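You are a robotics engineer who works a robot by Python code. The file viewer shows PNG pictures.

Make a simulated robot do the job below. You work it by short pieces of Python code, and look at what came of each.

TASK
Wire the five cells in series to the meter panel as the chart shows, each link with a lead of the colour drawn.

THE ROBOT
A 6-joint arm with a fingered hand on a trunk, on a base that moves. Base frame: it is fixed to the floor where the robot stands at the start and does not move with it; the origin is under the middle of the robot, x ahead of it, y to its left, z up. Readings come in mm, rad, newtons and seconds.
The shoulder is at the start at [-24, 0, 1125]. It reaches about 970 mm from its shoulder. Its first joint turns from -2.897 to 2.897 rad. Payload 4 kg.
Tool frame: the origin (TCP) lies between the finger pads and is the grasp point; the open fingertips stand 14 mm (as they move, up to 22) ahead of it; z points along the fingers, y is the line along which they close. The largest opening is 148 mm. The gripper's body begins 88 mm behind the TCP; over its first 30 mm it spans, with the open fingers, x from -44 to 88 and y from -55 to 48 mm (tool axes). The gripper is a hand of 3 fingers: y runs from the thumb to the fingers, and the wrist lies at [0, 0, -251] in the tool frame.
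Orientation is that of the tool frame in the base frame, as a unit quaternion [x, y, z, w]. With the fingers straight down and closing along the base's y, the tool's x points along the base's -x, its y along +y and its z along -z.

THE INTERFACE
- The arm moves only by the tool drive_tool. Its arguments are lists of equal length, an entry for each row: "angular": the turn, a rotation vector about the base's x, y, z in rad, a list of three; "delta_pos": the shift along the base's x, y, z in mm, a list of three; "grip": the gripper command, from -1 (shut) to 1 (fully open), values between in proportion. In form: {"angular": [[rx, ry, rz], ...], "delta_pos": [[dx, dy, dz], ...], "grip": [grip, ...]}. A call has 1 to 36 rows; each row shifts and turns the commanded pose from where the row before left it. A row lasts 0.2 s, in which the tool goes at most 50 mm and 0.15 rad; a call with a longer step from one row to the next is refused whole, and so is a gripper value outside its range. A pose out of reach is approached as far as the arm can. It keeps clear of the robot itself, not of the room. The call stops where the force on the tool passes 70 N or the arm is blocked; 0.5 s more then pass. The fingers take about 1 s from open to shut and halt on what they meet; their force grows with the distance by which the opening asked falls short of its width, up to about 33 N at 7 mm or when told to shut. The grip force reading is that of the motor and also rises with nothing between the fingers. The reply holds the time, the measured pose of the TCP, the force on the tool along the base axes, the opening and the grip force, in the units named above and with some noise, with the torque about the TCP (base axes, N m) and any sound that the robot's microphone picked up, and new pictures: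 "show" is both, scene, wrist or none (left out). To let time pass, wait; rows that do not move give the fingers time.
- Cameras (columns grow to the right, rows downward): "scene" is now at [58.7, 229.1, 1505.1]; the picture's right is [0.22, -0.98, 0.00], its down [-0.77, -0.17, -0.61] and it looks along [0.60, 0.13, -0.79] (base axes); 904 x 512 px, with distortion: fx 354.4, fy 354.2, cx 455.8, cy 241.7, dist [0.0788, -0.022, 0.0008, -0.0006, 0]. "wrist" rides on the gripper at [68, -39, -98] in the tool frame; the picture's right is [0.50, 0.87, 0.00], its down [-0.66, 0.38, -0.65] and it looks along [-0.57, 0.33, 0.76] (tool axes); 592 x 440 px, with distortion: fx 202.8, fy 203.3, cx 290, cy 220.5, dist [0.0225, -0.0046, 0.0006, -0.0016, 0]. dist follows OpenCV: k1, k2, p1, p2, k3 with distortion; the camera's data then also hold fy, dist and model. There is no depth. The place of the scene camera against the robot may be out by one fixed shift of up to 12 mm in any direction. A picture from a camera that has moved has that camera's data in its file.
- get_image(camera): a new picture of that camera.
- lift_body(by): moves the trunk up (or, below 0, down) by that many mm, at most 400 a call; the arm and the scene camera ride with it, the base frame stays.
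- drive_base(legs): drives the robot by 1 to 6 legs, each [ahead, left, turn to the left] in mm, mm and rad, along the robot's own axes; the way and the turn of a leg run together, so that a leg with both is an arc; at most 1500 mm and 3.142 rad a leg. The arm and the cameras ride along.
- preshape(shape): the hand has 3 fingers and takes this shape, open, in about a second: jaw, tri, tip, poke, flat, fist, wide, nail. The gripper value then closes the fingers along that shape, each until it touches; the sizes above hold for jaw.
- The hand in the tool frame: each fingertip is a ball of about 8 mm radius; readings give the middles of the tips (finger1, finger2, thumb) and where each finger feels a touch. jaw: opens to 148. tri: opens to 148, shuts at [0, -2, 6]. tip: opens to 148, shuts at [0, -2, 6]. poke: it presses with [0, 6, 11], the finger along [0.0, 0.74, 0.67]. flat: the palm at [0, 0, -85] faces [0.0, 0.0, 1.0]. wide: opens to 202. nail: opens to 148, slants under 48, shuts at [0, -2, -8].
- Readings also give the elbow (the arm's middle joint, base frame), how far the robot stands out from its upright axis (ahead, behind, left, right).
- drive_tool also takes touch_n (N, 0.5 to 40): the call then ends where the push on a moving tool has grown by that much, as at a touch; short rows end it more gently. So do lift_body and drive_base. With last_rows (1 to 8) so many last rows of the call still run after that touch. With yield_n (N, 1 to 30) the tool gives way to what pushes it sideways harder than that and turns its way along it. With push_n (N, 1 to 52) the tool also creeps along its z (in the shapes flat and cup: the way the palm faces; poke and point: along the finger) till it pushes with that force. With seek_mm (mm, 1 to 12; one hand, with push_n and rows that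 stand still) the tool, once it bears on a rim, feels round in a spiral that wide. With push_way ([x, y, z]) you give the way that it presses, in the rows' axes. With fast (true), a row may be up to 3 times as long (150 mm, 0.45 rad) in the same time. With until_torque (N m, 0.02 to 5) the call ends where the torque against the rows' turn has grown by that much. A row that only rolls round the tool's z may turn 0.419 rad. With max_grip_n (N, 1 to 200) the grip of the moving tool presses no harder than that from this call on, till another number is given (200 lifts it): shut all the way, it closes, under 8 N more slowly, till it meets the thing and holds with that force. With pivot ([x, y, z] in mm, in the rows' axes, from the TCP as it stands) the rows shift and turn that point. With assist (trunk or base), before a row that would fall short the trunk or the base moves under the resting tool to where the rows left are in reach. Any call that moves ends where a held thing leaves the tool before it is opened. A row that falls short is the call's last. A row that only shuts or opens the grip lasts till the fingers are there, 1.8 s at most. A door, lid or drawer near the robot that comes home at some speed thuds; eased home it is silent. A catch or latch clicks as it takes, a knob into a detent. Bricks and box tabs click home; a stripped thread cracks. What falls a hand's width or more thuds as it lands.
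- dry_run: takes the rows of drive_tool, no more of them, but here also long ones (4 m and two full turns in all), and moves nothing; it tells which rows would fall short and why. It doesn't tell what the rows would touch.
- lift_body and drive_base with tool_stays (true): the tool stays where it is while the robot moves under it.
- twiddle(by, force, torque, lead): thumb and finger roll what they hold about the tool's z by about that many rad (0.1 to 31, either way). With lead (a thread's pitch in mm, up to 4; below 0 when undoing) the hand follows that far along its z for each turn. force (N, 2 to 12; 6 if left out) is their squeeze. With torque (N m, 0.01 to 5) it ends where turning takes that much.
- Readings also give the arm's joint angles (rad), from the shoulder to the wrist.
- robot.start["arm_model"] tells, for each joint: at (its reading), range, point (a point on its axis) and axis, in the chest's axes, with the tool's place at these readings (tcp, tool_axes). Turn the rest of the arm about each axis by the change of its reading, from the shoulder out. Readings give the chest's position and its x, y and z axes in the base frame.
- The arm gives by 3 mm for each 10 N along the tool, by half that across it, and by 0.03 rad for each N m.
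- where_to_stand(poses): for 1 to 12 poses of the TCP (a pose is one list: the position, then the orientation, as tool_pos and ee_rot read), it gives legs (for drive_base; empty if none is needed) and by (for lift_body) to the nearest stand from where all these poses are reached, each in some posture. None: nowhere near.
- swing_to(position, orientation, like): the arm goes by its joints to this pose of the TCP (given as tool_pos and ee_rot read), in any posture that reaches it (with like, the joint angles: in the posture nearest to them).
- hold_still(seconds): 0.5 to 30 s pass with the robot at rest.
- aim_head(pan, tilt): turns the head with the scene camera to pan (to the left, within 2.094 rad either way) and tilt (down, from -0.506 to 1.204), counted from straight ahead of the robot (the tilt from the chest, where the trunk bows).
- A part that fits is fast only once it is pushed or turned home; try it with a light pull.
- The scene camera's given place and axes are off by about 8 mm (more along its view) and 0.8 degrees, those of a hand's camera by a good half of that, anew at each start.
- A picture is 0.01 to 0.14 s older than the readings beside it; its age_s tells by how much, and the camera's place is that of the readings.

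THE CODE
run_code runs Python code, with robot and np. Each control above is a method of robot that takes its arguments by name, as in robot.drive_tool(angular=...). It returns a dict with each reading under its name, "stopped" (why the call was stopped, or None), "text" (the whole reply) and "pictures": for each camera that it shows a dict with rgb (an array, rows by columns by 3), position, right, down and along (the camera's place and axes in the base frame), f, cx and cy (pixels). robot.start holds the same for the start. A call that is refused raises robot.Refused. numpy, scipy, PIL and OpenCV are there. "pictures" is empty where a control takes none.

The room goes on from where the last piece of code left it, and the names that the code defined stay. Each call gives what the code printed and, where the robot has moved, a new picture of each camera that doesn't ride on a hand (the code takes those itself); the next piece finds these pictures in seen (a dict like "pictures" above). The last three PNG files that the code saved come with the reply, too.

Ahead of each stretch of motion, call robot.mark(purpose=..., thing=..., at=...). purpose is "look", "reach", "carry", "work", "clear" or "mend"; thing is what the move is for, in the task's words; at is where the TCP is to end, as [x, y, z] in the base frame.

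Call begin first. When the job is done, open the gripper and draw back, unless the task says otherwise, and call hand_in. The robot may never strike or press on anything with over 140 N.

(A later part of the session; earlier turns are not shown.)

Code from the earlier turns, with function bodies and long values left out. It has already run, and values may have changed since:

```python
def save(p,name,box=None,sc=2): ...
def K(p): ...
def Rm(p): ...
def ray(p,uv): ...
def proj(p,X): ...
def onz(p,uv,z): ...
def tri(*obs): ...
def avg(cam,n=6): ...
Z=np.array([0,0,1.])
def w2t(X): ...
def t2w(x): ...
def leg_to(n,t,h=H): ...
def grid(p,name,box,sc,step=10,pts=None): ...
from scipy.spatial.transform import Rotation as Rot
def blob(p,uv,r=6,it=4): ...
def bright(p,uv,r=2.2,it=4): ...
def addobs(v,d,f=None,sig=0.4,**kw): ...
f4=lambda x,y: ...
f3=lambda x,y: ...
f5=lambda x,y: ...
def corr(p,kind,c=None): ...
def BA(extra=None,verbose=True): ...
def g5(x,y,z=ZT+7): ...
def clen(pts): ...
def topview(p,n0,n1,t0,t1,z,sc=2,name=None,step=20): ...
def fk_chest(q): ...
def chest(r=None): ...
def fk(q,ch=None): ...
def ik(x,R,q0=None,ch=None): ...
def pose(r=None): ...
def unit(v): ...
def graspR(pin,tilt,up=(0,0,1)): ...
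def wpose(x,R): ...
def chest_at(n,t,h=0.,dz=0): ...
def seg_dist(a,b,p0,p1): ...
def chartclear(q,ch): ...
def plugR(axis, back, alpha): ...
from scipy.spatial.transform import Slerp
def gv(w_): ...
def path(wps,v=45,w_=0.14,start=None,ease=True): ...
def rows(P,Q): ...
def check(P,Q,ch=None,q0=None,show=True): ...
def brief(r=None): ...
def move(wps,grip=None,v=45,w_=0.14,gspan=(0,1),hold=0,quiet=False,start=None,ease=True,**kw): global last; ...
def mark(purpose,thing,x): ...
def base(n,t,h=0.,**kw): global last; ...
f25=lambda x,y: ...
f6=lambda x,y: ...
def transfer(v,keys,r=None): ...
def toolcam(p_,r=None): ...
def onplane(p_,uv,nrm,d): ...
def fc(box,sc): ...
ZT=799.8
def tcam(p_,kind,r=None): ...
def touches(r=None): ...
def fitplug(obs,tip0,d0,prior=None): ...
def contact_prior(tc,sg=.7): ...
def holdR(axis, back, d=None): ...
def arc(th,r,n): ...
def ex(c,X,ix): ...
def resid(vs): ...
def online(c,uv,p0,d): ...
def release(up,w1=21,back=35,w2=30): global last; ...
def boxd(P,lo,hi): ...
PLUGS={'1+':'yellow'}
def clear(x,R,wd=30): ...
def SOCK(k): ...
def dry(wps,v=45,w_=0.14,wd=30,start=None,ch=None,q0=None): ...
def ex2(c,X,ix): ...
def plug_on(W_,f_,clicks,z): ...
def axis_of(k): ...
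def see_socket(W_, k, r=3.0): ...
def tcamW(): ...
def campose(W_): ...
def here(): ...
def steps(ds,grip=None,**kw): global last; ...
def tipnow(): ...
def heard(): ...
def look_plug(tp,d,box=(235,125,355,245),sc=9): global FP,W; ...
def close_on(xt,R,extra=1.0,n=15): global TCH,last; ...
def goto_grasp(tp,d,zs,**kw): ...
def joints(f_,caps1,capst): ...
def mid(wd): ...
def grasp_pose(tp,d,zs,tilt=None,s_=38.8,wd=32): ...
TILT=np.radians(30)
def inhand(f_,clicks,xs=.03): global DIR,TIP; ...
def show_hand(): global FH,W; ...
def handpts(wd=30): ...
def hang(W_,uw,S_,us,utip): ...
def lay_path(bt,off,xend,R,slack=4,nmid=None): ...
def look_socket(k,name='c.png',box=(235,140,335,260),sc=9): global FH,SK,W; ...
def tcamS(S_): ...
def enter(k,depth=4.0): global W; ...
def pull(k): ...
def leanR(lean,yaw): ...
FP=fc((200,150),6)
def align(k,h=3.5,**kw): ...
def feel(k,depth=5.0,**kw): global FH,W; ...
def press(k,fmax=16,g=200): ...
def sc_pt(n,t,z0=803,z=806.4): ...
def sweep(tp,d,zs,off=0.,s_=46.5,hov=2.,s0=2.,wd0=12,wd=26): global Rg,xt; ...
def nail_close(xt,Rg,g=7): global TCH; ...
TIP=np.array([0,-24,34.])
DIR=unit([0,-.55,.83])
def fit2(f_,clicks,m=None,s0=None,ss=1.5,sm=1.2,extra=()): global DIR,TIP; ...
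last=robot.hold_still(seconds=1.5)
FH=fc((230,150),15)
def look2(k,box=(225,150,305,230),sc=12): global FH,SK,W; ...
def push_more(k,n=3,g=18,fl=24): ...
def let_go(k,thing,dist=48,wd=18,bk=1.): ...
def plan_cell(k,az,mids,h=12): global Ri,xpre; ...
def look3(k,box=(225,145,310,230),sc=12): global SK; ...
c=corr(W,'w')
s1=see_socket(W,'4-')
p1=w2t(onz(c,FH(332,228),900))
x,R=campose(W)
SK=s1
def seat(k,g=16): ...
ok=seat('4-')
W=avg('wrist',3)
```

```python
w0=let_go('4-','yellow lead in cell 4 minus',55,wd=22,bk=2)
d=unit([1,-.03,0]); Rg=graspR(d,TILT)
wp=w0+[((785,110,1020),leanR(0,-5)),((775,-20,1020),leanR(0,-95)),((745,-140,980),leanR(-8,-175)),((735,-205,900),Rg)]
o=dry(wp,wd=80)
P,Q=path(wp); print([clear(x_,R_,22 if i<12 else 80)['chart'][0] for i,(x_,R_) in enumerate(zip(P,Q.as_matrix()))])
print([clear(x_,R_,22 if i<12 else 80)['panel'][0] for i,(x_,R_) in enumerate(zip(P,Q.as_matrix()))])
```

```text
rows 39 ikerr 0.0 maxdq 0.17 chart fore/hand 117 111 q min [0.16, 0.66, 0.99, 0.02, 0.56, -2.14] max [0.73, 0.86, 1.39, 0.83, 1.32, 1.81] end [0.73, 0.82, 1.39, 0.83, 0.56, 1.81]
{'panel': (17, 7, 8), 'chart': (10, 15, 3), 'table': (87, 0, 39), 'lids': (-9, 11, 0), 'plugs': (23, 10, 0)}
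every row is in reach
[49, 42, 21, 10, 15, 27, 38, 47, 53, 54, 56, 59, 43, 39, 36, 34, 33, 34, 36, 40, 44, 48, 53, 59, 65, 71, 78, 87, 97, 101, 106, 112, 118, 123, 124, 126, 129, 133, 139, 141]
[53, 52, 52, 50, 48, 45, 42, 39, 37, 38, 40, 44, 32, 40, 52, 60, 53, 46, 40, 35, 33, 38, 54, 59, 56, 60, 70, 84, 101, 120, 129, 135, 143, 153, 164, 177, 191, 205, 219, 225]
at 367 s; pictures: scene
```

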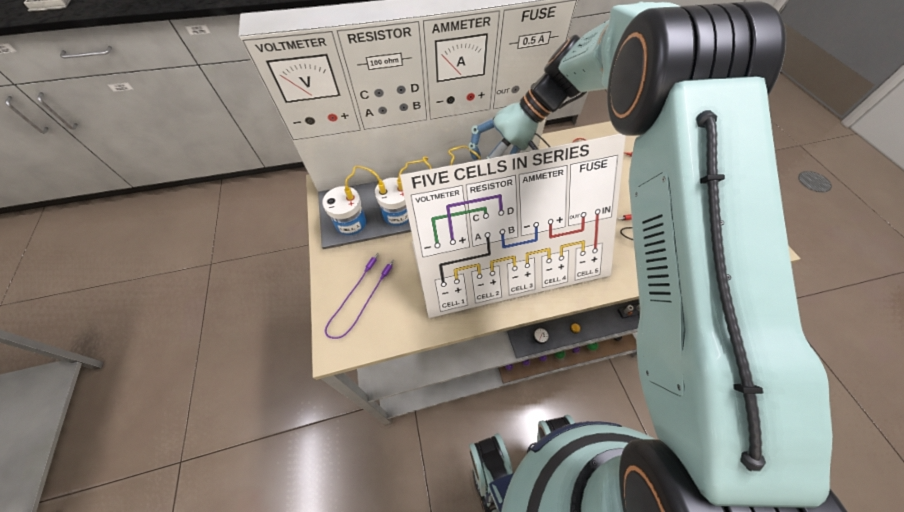

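```python
w0[1]=(w0[1][0]+[9,0,0],w0[1][1])
wp=w0+[((792,110,1020),leanR(0,-5)),((775,-20,1020),leanR(0,-95)),((745,-140,980),leanR(-8,-175)),((735,-208,890),Rg)]
P,Q=path(wp,w_=.149); print(len(P),min(clear(x_,R_,22)['chart'][0] for x_,R_ in zip(P,Q.as_matrix())))
mark('reach','green lead',(705,-236,808))
move(wp,grip=gv(80),gspan=(.65,.95),w_=.149)
W=avg('wrist',5); save(W,'w.png',None,2); topview(corr(W,'w'),600,820,-340,-100,806.4,4,'t.png')
```

```text
38 21
t=375.2 x [ 737.75 -210.52  890.6 ] z [0.502, -0.016, -0.865] y [-0.864, 0.031, -0.503] F [-0.5  -0.05  0.5 ] w 79.2 gf 0.1 tips [[41.3, 23.9, 6.2], [-40.9, 24.5, 6.2], [0.4, -47.6, 5.9]] stop None
  | joints allow a turn about the tool's z of: [1.222, -4.712]
  | stops so far: 1
at 375 s; pictures: scene, w.png, t.png
```

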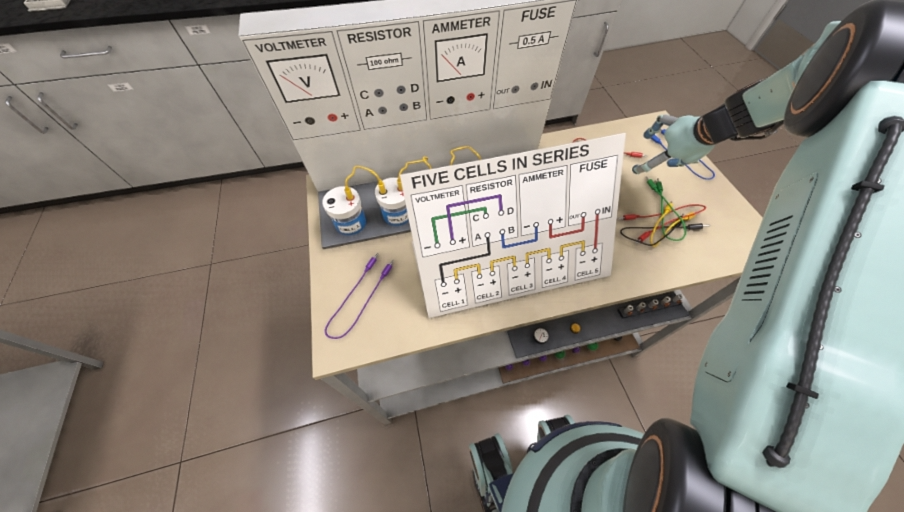

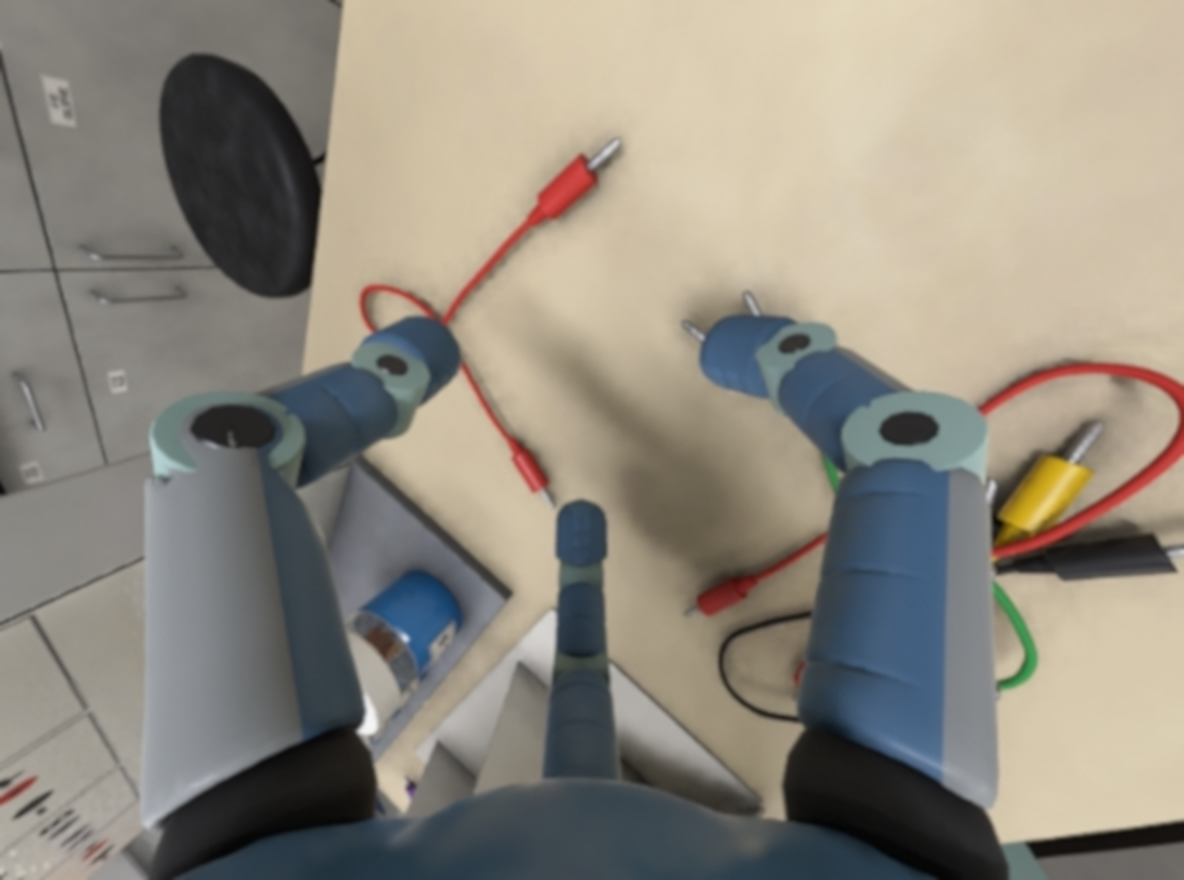

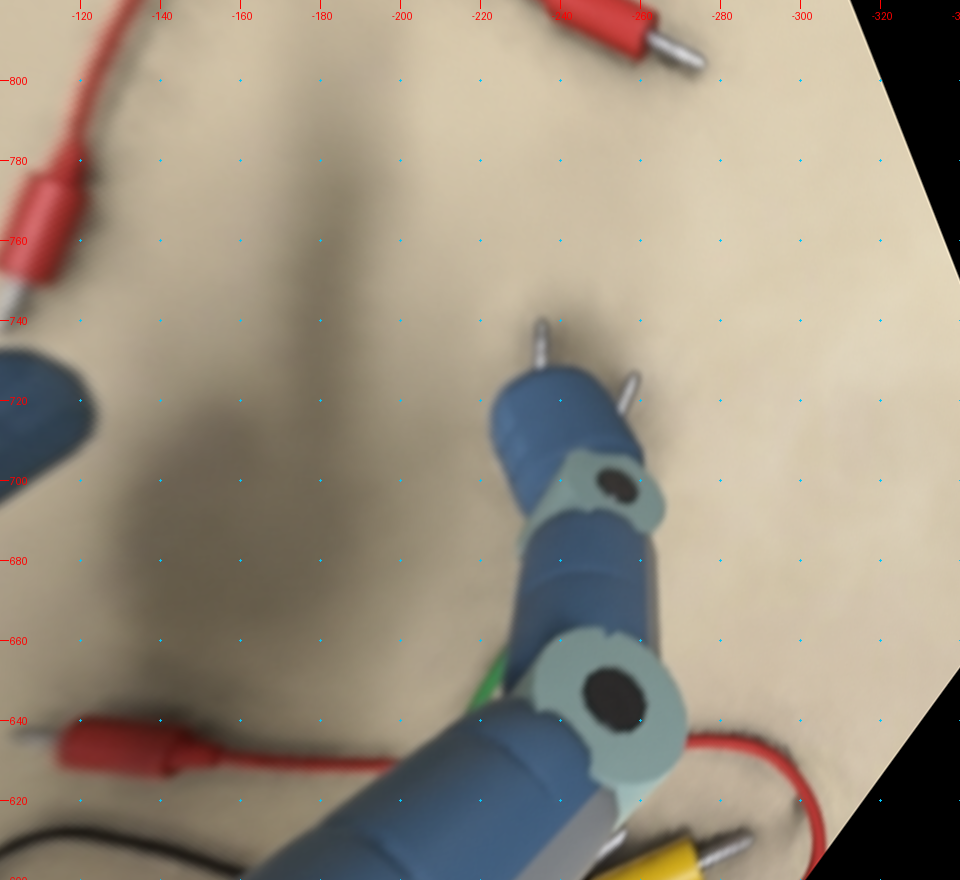

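```python
d=unit([1,-.02,0]); tp=np.array([740.5,-235.3,806.4]); Rg=graspR(d,TILT); f1=Rg@np.array([41.3,24,6.2])
pts=[(731,-249.5,828),(731,-249.5,811.5)]
x,R=here(); move([(np.array(p_)-f1,Rg) for p_ in pts],v=22,start=(x,R),hold=1)
x,R=here(); print('finger',x+R@np.array(last['fingertips'][0]))
W=avg('wrist',3); topview(corr(W,'w'),640,780,-320,-180,806.4,6,'t.png')
```

```text
t=376.6 x [ 749.63 -206.73  828.7 ] z [0.498, -0.008, -0.867] y [-0.867, 0.018, -0.498] F [ 0.7  -0.19 -0.9 ] w 79.2 gf 0.1 tips [[41.3, 23.9, 6.2], [-40.9, 24.5, 6.2], [0.4, -47.6, 5.9]] stop None
  | joints allow a turn about the tool's z of: [1.222, -4.712]
  | stops so far: 1
finger [ 729.75 -249.42  811.76]
at 377 s; pictures: scene, t.png
```

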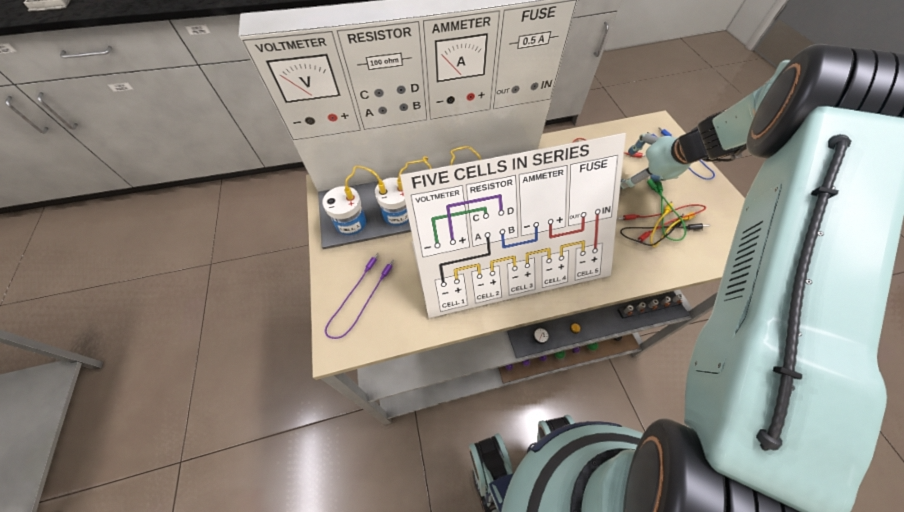

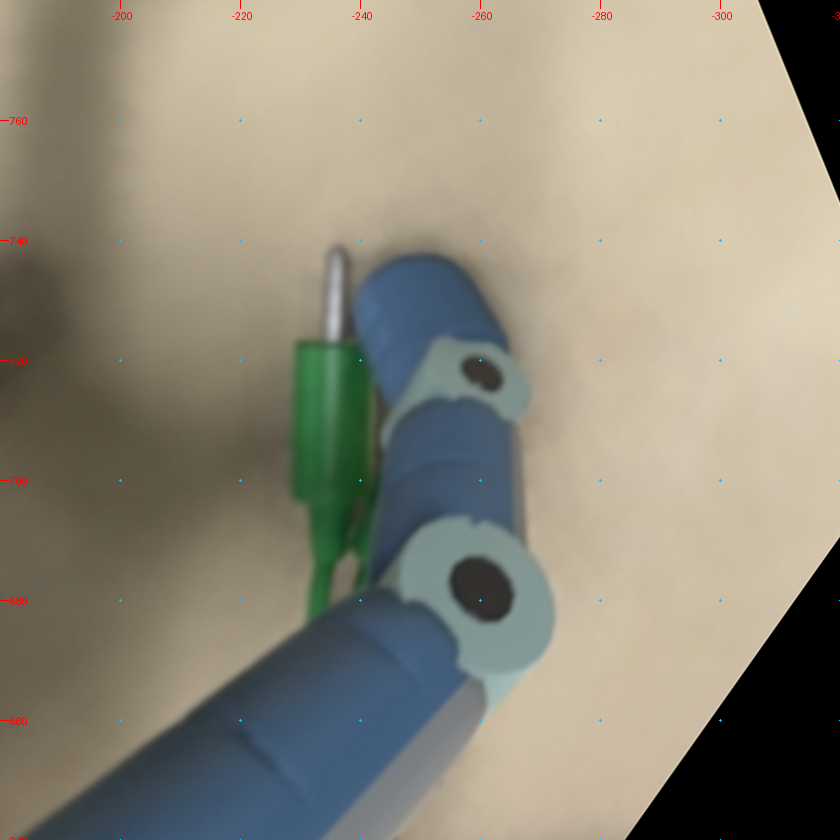

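```python
f1=Rg@np.array(last['fingertips'][0]); pts=[(728,-253,809.8),(722,-260,809.8),(708,-266,809.8),(696,-276,809.8),(692,-287,809.8)]
move([(np.array(p_)-f1,Rg) for p_ in pts],v=8,start=here(),hold=1)
W=avg('wrist',3); topview(corr(W,'w'),640,780,-340,-180,806.4,6,'t.png'); S=avg('scene',3); save(S,'s.png',(610,140,730,250),8)
```

```text
t=378.9 x [ 710.97 -244.7   827.6 ] z [0.499, -0.01, -0.866] y [-0.866, 0.018, -0.499] F [0.17 0.48 0.2 ] w 79.9 gf 0.0 tips [[41.3, 23.9, 6.2], [-41.4, 24.4, 5.4], [0.4, -47.6, 5.9]] stop None
  | joints allow a turn about the tool's z of: [1.396, -4.538]
  | stops so far: 1
at 379 s; pictures: scene, t.png, s.png
```

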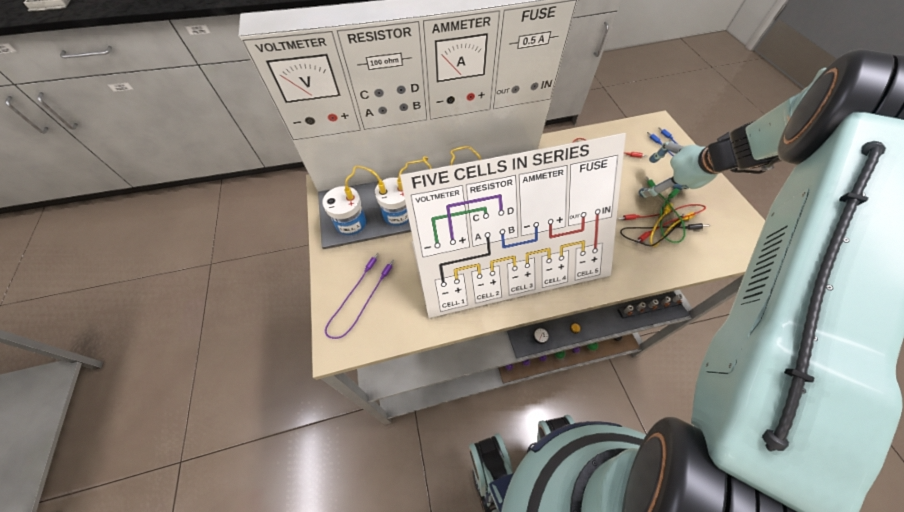

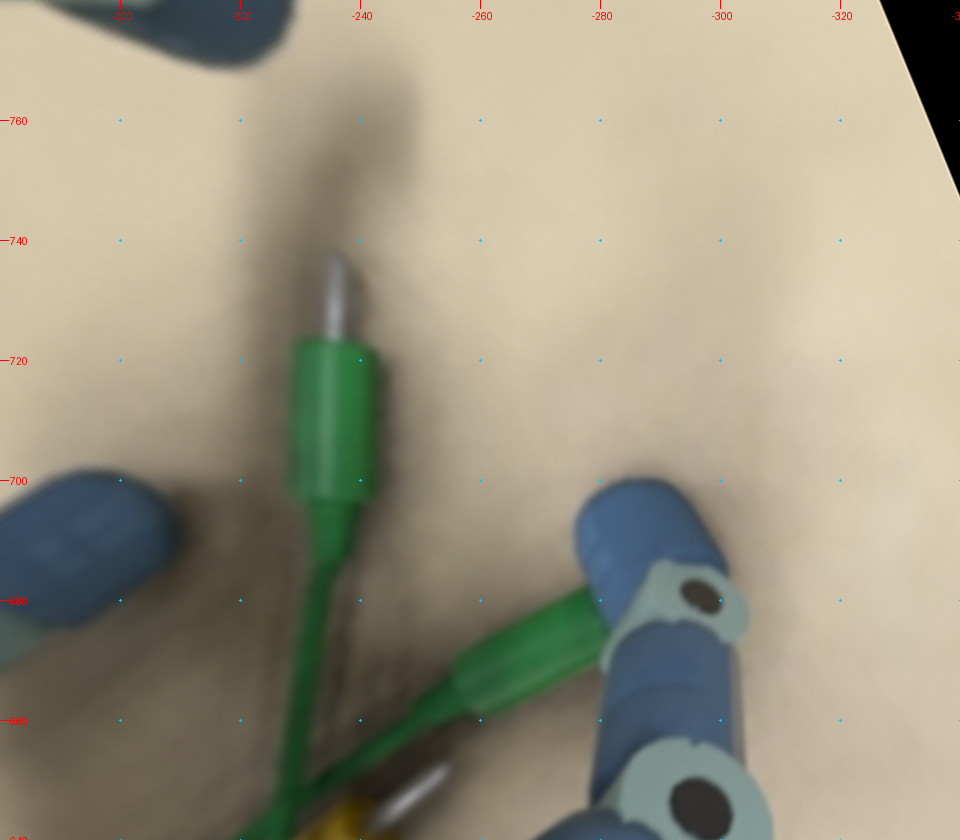

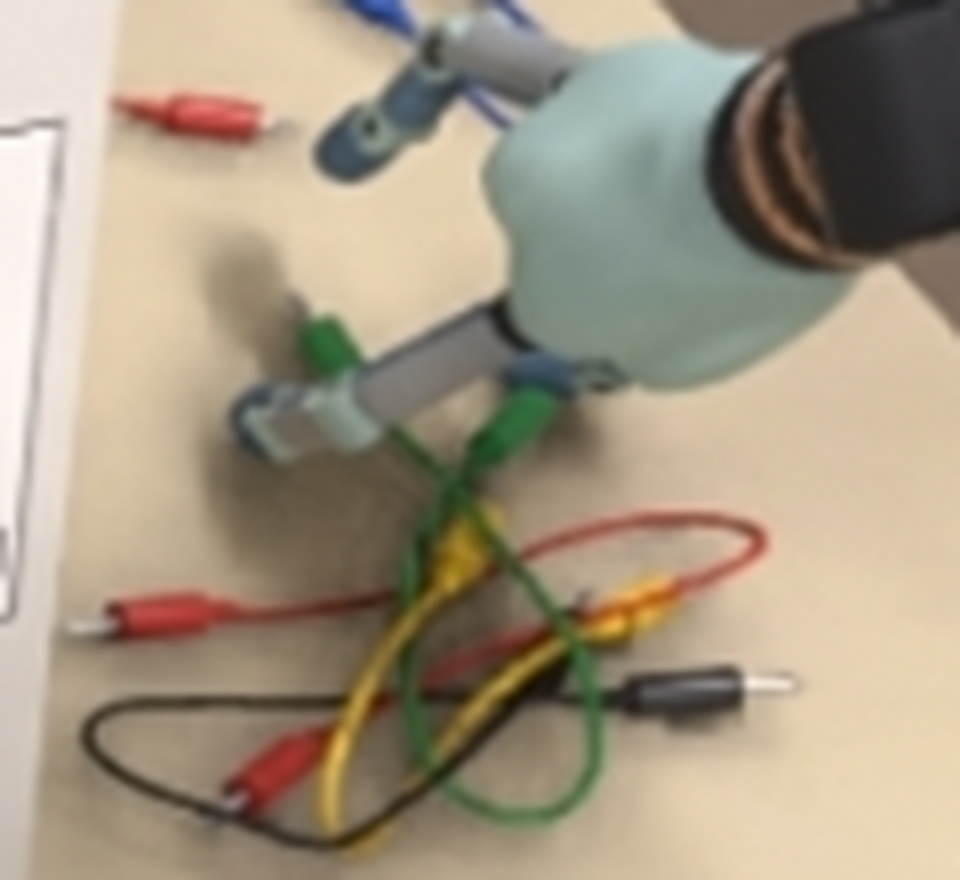

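```python
d=unit([1,-.01,0]); tp=np.array([738.3,-235.8,806.4])
xb,Rg=grasp_pose(tp,d,ZT,s_=27,wd=27); xt,_=grasp_pose(tp,d,ZT,s_=45.5,wd=27); x,R=here()
move([(x+[10,4,3],Rg),(xb+[0,0,16],Rg)],grip=gv(34),v=5,start=(x,R),quiet=True,ease=False,gspan=(.25,1))
e=xb+[0,0,3]-here()[0]; f=xt-xb
steps([e/2,e/2,f/3,f/3,f/3,0*f],grip=gv(27)); brief()
look_plug(tp,d,(225,135,345,255))
```

```text
t=381.8 x [ 707.45 -233.91  811.8 ] z [0.5, -0.003, -0.866] y [-0.866, 0.003, -0.5] F [ 0.24 -0.38  0.9 ] w 27.1 gf 0.1 tips [[19.7, 10.6, -7.6], [-19.0, 11.5, -7.4], [-0.4, -20.9, -7.3]] stop None
  | touch: [[42.4, 30.8, -17.2], -, -]
  | joints allow a turn about the tool's z of: [1.396, -4.538]
  | stops so far: 1
pred {'tip': [302.0, 439.0], 'front': [463.0, 580.0], 'back': [746.0, 829.0], 'rel': [856.0, 925.0]}
at 382 s; pictures: scene, c.png
```

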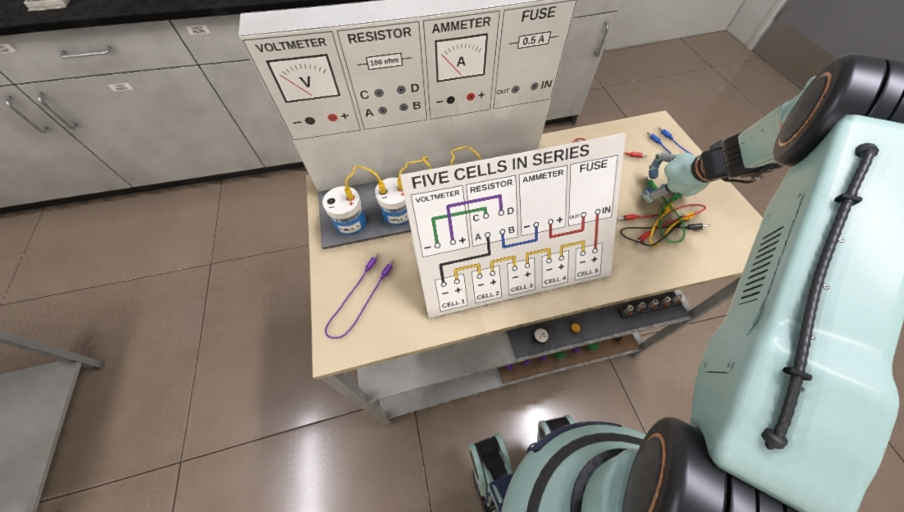

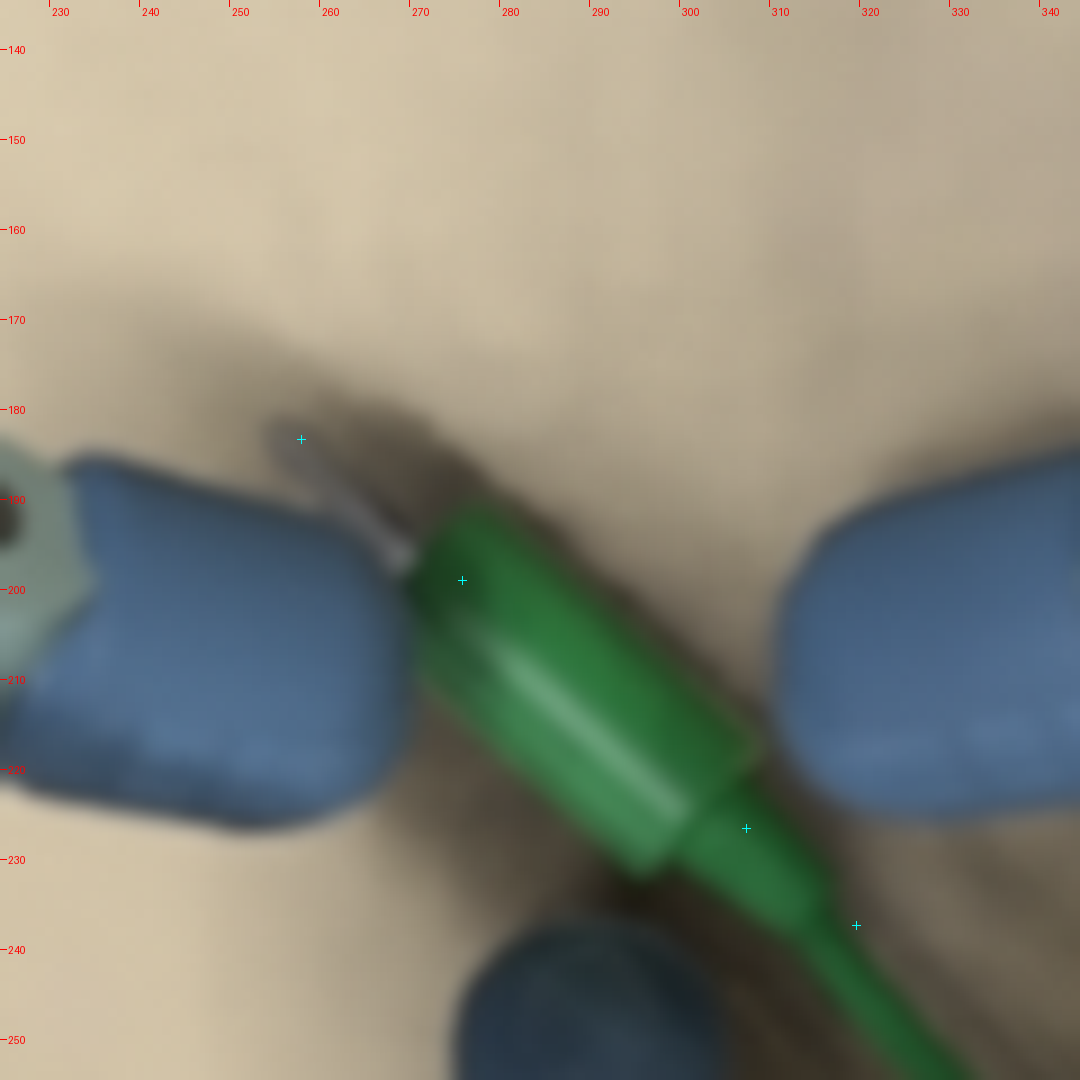

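```python
tp,d=plug_on(W,FP,{'tip':(268,422),'front':(428,560),'back':(703,812),'rel':(815,915)},ZT+.7)
xt,_=grasp_pose(tp,d,ZT+.7,s_=45.5,wd=27); x,R=here(); e=xt-x; print(e)
steps([np.array([e[0],e[1],-1])]+[np.array([0,0,-1.5])]*4,touch_n=3); print(here()[0]-xt,w2t(last['force']),touches())
```

```text
plug tip [ 741.04 -235.52  806.9 ] dir [ 1.   -0.03  0.  ] scale 1.00
[ 0.24  0.67 -3.91]
[-2.68  1.05  0.83] [ 0.86 -0.52  0.7 ] [[45.3, 32.2, -22.9], None, None]
at 384 s; pictures: scene
```

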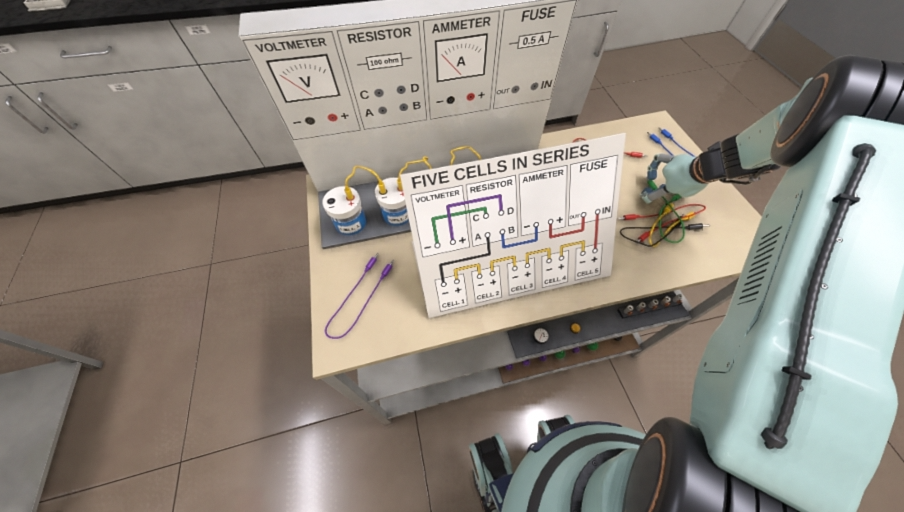

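```python
look_plug(tp,d,(225,135,345,255)); x,R=campose(W); print(x-xt)
```

```text
pred {'tip': [226.0, 389.0], 'front': [389.0, 536.0], 'back': [676.0, 795.0], 'rel': [786.0, 894.0]}
[-2.68  1.05  0.83]
at 384 s; pictures: c.png
```

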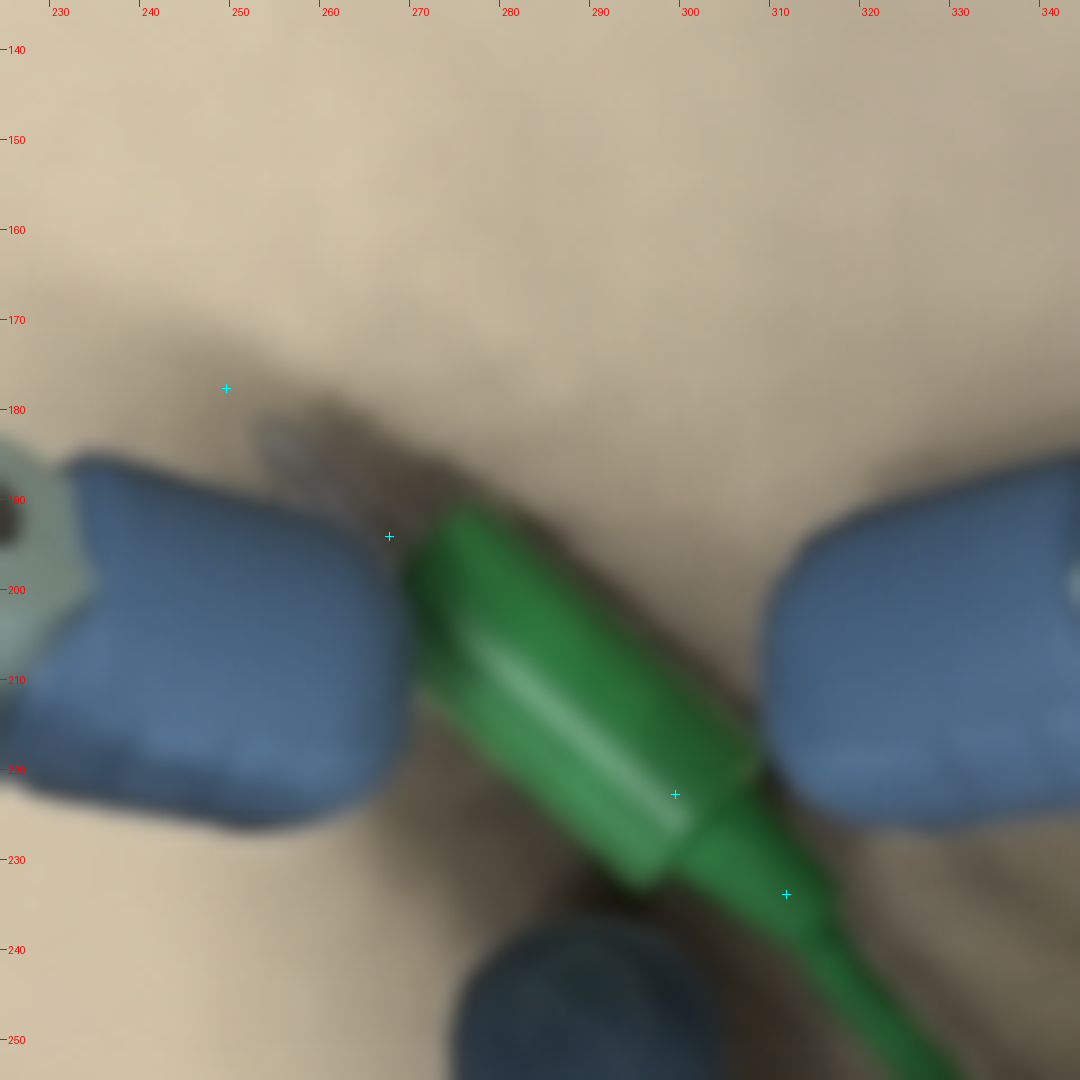

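```python
tp,d=plug_on(W,FP,{'tip':(262,420),'front':(425,568),'back':(705,824),'rel':(815,925)},ZT+.7)
xt,_=grasp_pose(tp,d,ZT+.7,s_=45.5,wd=26); print(xt-here()[0])
nail_close(xt,Rg)
mark('carry','green lead, lifted off the pile',(600,-205,1150))
steps([np.array([-1,0,6.]),np.array([-5,0,12.]),np.array([-8,1,16.]),0*Z],max_grip_n=9); brief()
show_hand()
```

```text
plug tip [ 737.97 -235.54  806.9 ] dir [ 1.   -0.03  0.  ] scale 0.99
[-0.6  -0.83 -0.96]
down [ 1.27 -0.75 -0.05] [ 0.45 -0.04  2.5 ] [[18.7, 16.5, -0.9], None, None]
closed [[9.6, 5.4, -11.1], [-10.7, 5.9, -9.9], [-0.5, -12.5, -11.2]] [[3.9, 3.6, -3.6], [-6.8, 3.0, -2.8], [0.4, -7.5, -4.6]] 7.3 [-1.01  0.84  6.1 ]
t=388.2 x [ 686.89 -232.92  837.6 ] z [0.499, -0.002, -0.866] y [-0.866, 0.006, -0.499] F [ 0.05  0.09 -0.4 ] w 5.9 gf 9.1 tips [[8.9, 4.3, -8.9], [-8.7, 4.3, -8.6], [0.2, -7.9, -10.7]] stop None
  | touch: [[2.8, 3.0, -4.4], [-3.3, 2.5, -4.2], [-0.4, -1.7, -5.9]]
  | joints allow a turn about the tool's z of: [1.396, -4.538]
  | stops so far: 1
at 388 s; pictures: scene, c.png
```

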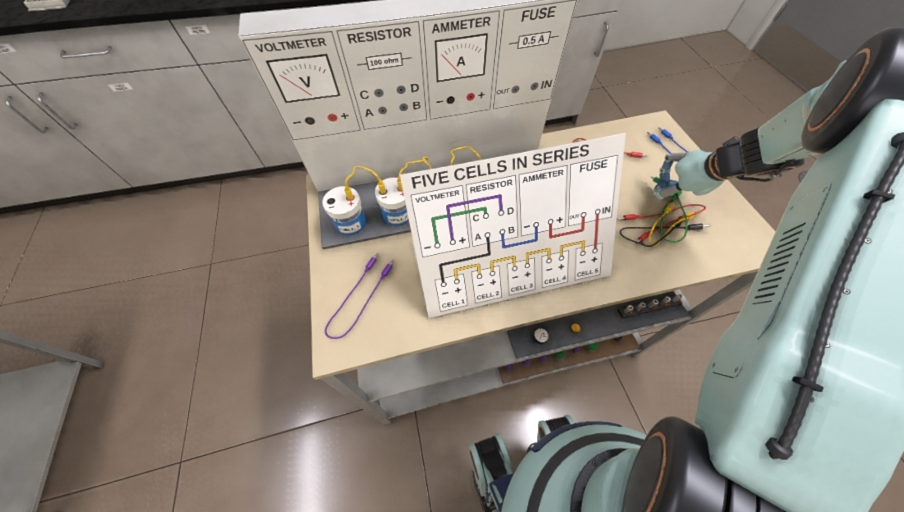

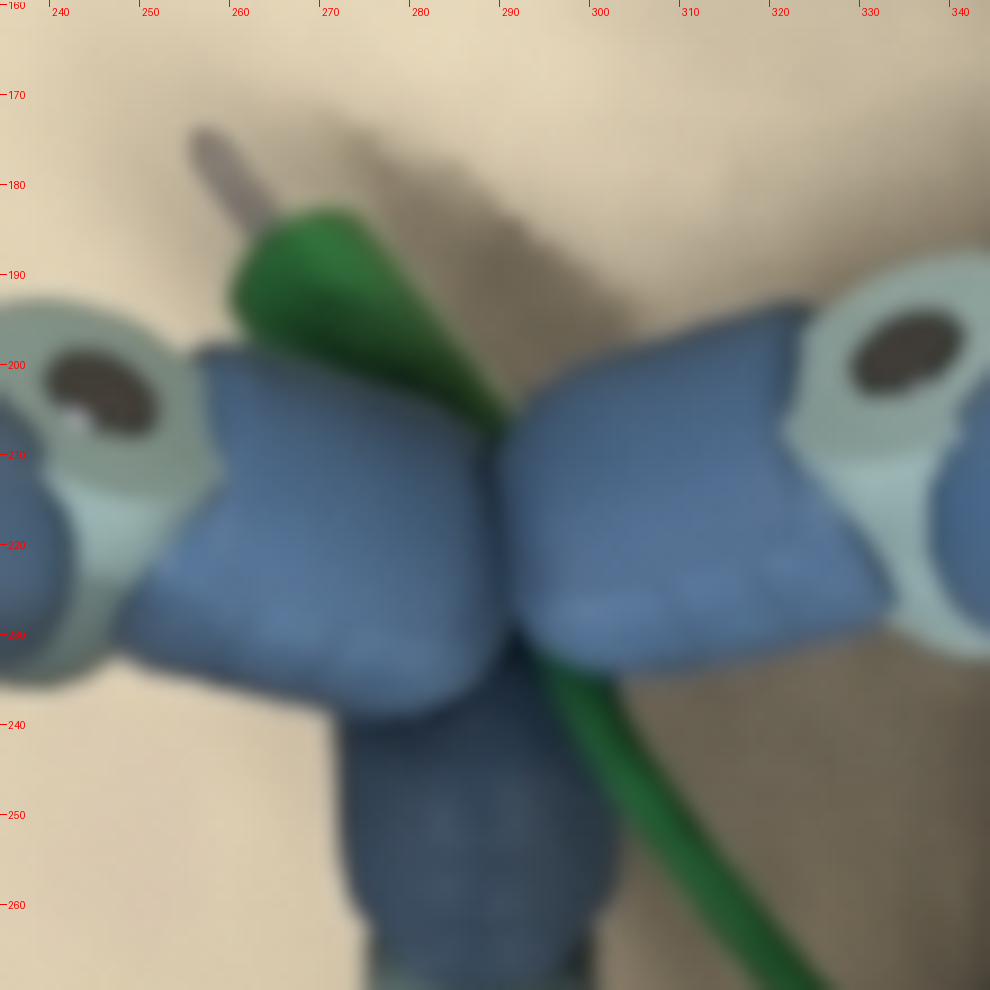

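```python
fit2(FH,{'tip':(197,130),'front':(295,270)},s0=47.5,ss=.8)
Ru=holdR((1,0,0),(0,0,1)); x,R=here(); Rh=Slerp([0,1],Rot.from_matrix([R,Ru]))([.4]).as_matrix()
wp=[((640,-218,920),Rh[0]),((618,-203,1040),Ru)]
o=dry(wp,v=28,wd=6)
move(wp,v=28,hold=1)
S=avg('scene',3); save(S,'s.png',(590,0,860,270),3.6); W=avg('wrist',3); save(W,'w.png',None,2)
```

```text
tip [ -2.29 -25.26  33.55] dir [-0.034, -0.597, 0.802] alpha 36.7 res [ 0.   0.4 -0.2 -1.   0.  -0.5  0.1  0.1 -0.5] sd [0.68 0.37 1.01]
s 47.1
rows 10 ikerr 0.0 maxdq 0.12 chart fore/hand 224 203 q min [0.82, 0.46, 1.43, 1.02, 0.55, 0.99] max [1.03, 0.91, 1.9, 1.55, 0.84, 1.51] end [1.03, 0.46, 1.9, 1.55, 0.84, 0.99]
{'panel': (286, 12, 0), 'chart': (140, 7, 7), 'table': (34, 0, 0), 'lids': (242, 7, 0), 'plugs': (394, 7, 0)}
every row is in reach
t=390.7 x [ 619.15 -204.63 1039.9 ] z [0.8, -0.003, -0.6] y [-0.599, 0.055, -0.799] F [-0.41  0.48 -0.5 ] w 4.2 gf 8.8 tips [[8.9, 4.3, -8.9], [-8.7, 4.3, -8.6], [-0.2, -6.3, -10.8]] stop None
  | touch: [[3.2, 2.4, -4.7], [-2.7, 2.8, -4.1], [-0.1, -2.0, -6.1]]
  | joints allow a turn about the tool's z of: [1.92, -4.014]
  | stops so far: 1
at 391 s; pictures: scene, s.png, w.png
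```

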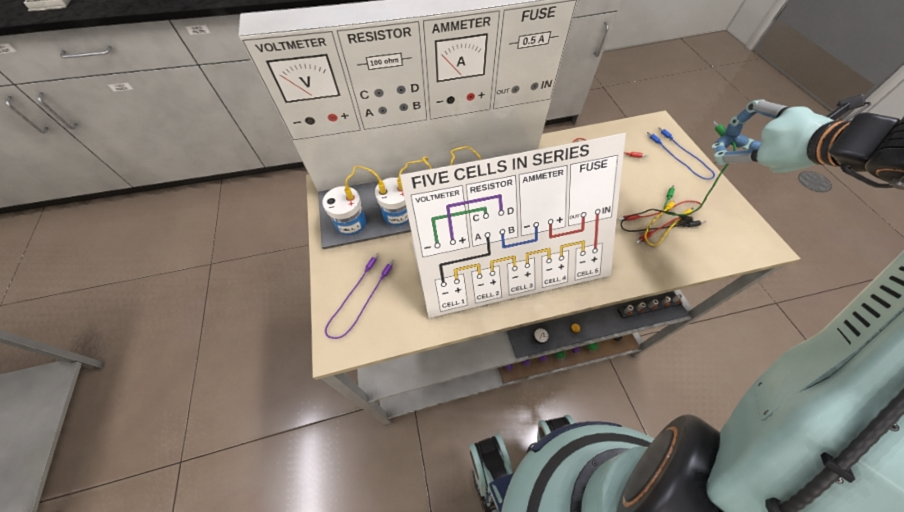

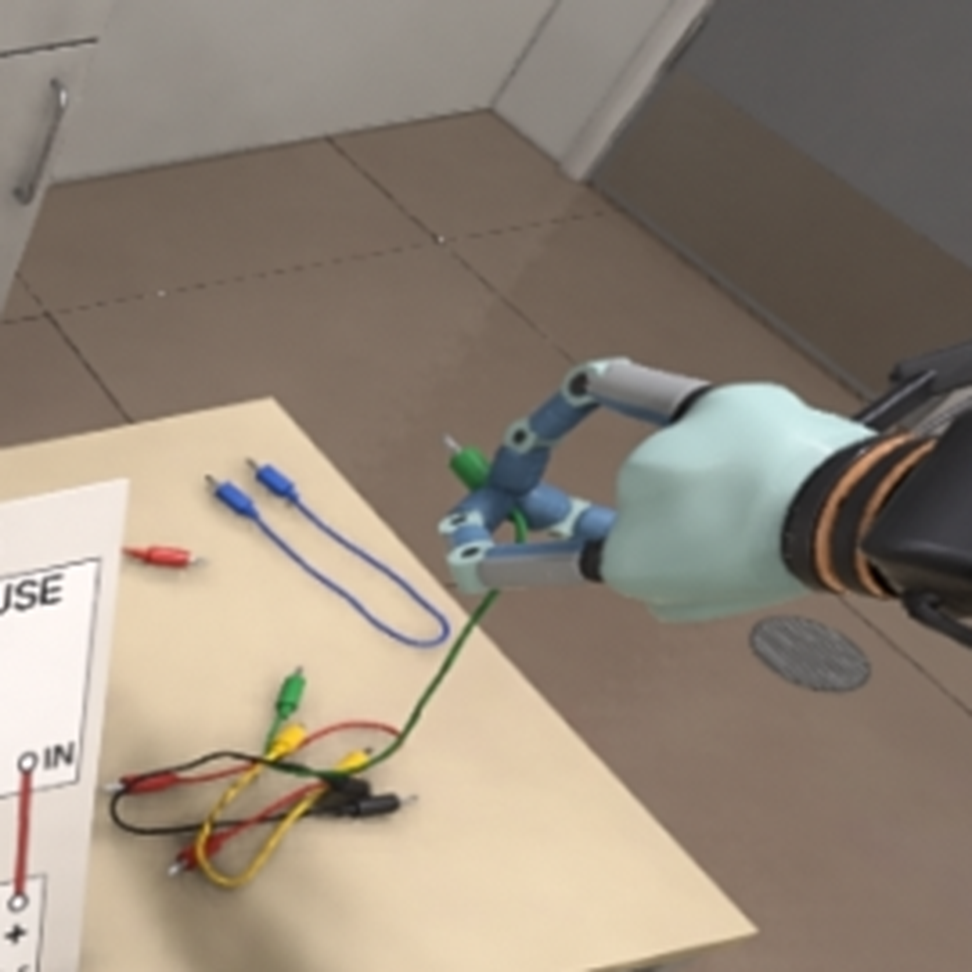

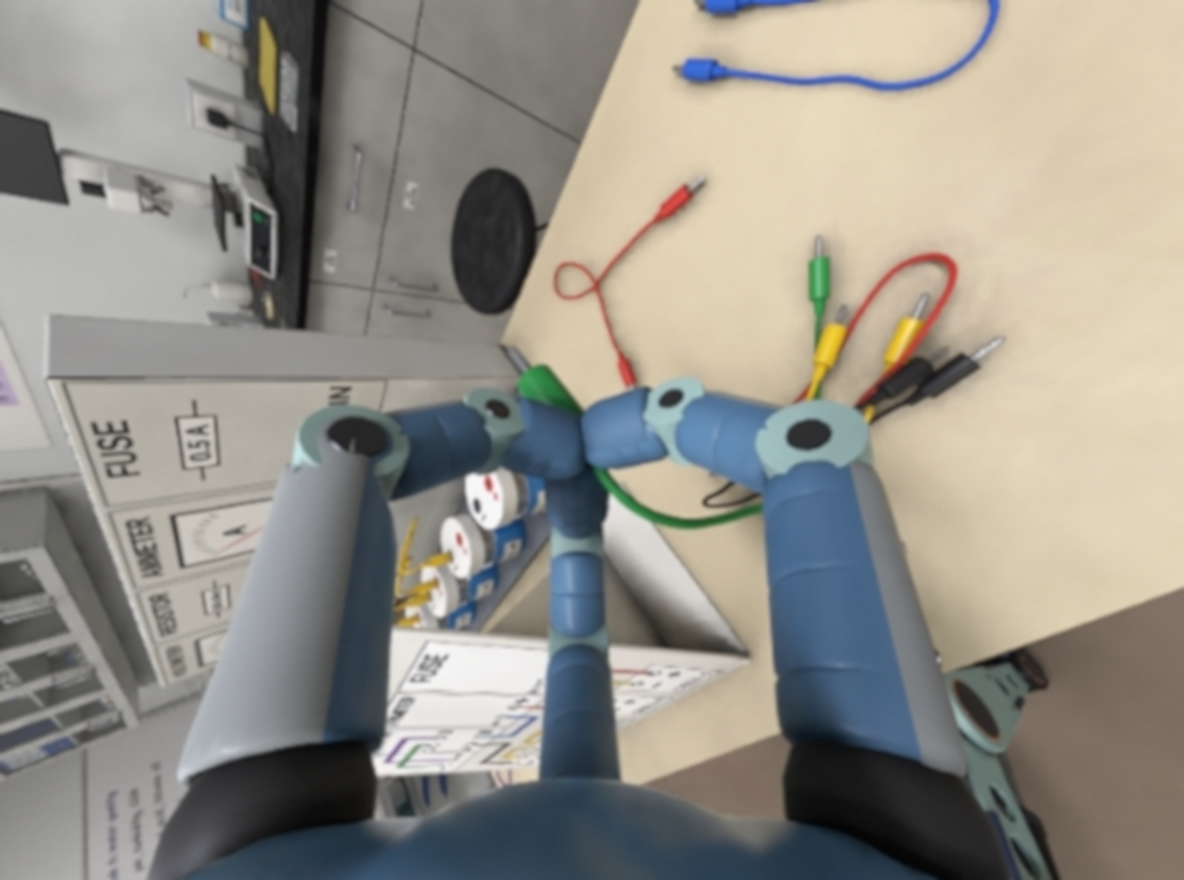

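```python
wp=[((635,-200,1130),Ru),((665,-195,1240),Ru)]
move(wp,v=24,hold=2)
S=avg('scene',3); save(S,'s.png',(590,0,860,270),3.6); W=avg('wrist',3); save(W,'w.png',None,2)
```

```text
t=393.2 x [ 664.19 -194.15 1237.9 ] z [0.807, -0.002, -0.591] y [-0.589, 0.06, -0.806] F [-0.21 -1.51 -0.6 ] w 4.2 gf 8.9 tips [[8.9, 4.3, -8.9], [-8.7, 4.3, -8.6], [-0.2, -6.3, -10.8]] stop None
  | mean force: [-0.03, 0.24, -0.14]
  | touch: [[3.2, 2.4, -5.3], [-3.1, 3.1, -3.6], [0.0, -2.2, -6.3]]
  | joints allow a turn about the tool's z of: [1.222, -4.538]
  | stops so far: 1
at 395 s; pictures: scene, s.png, w.png
```

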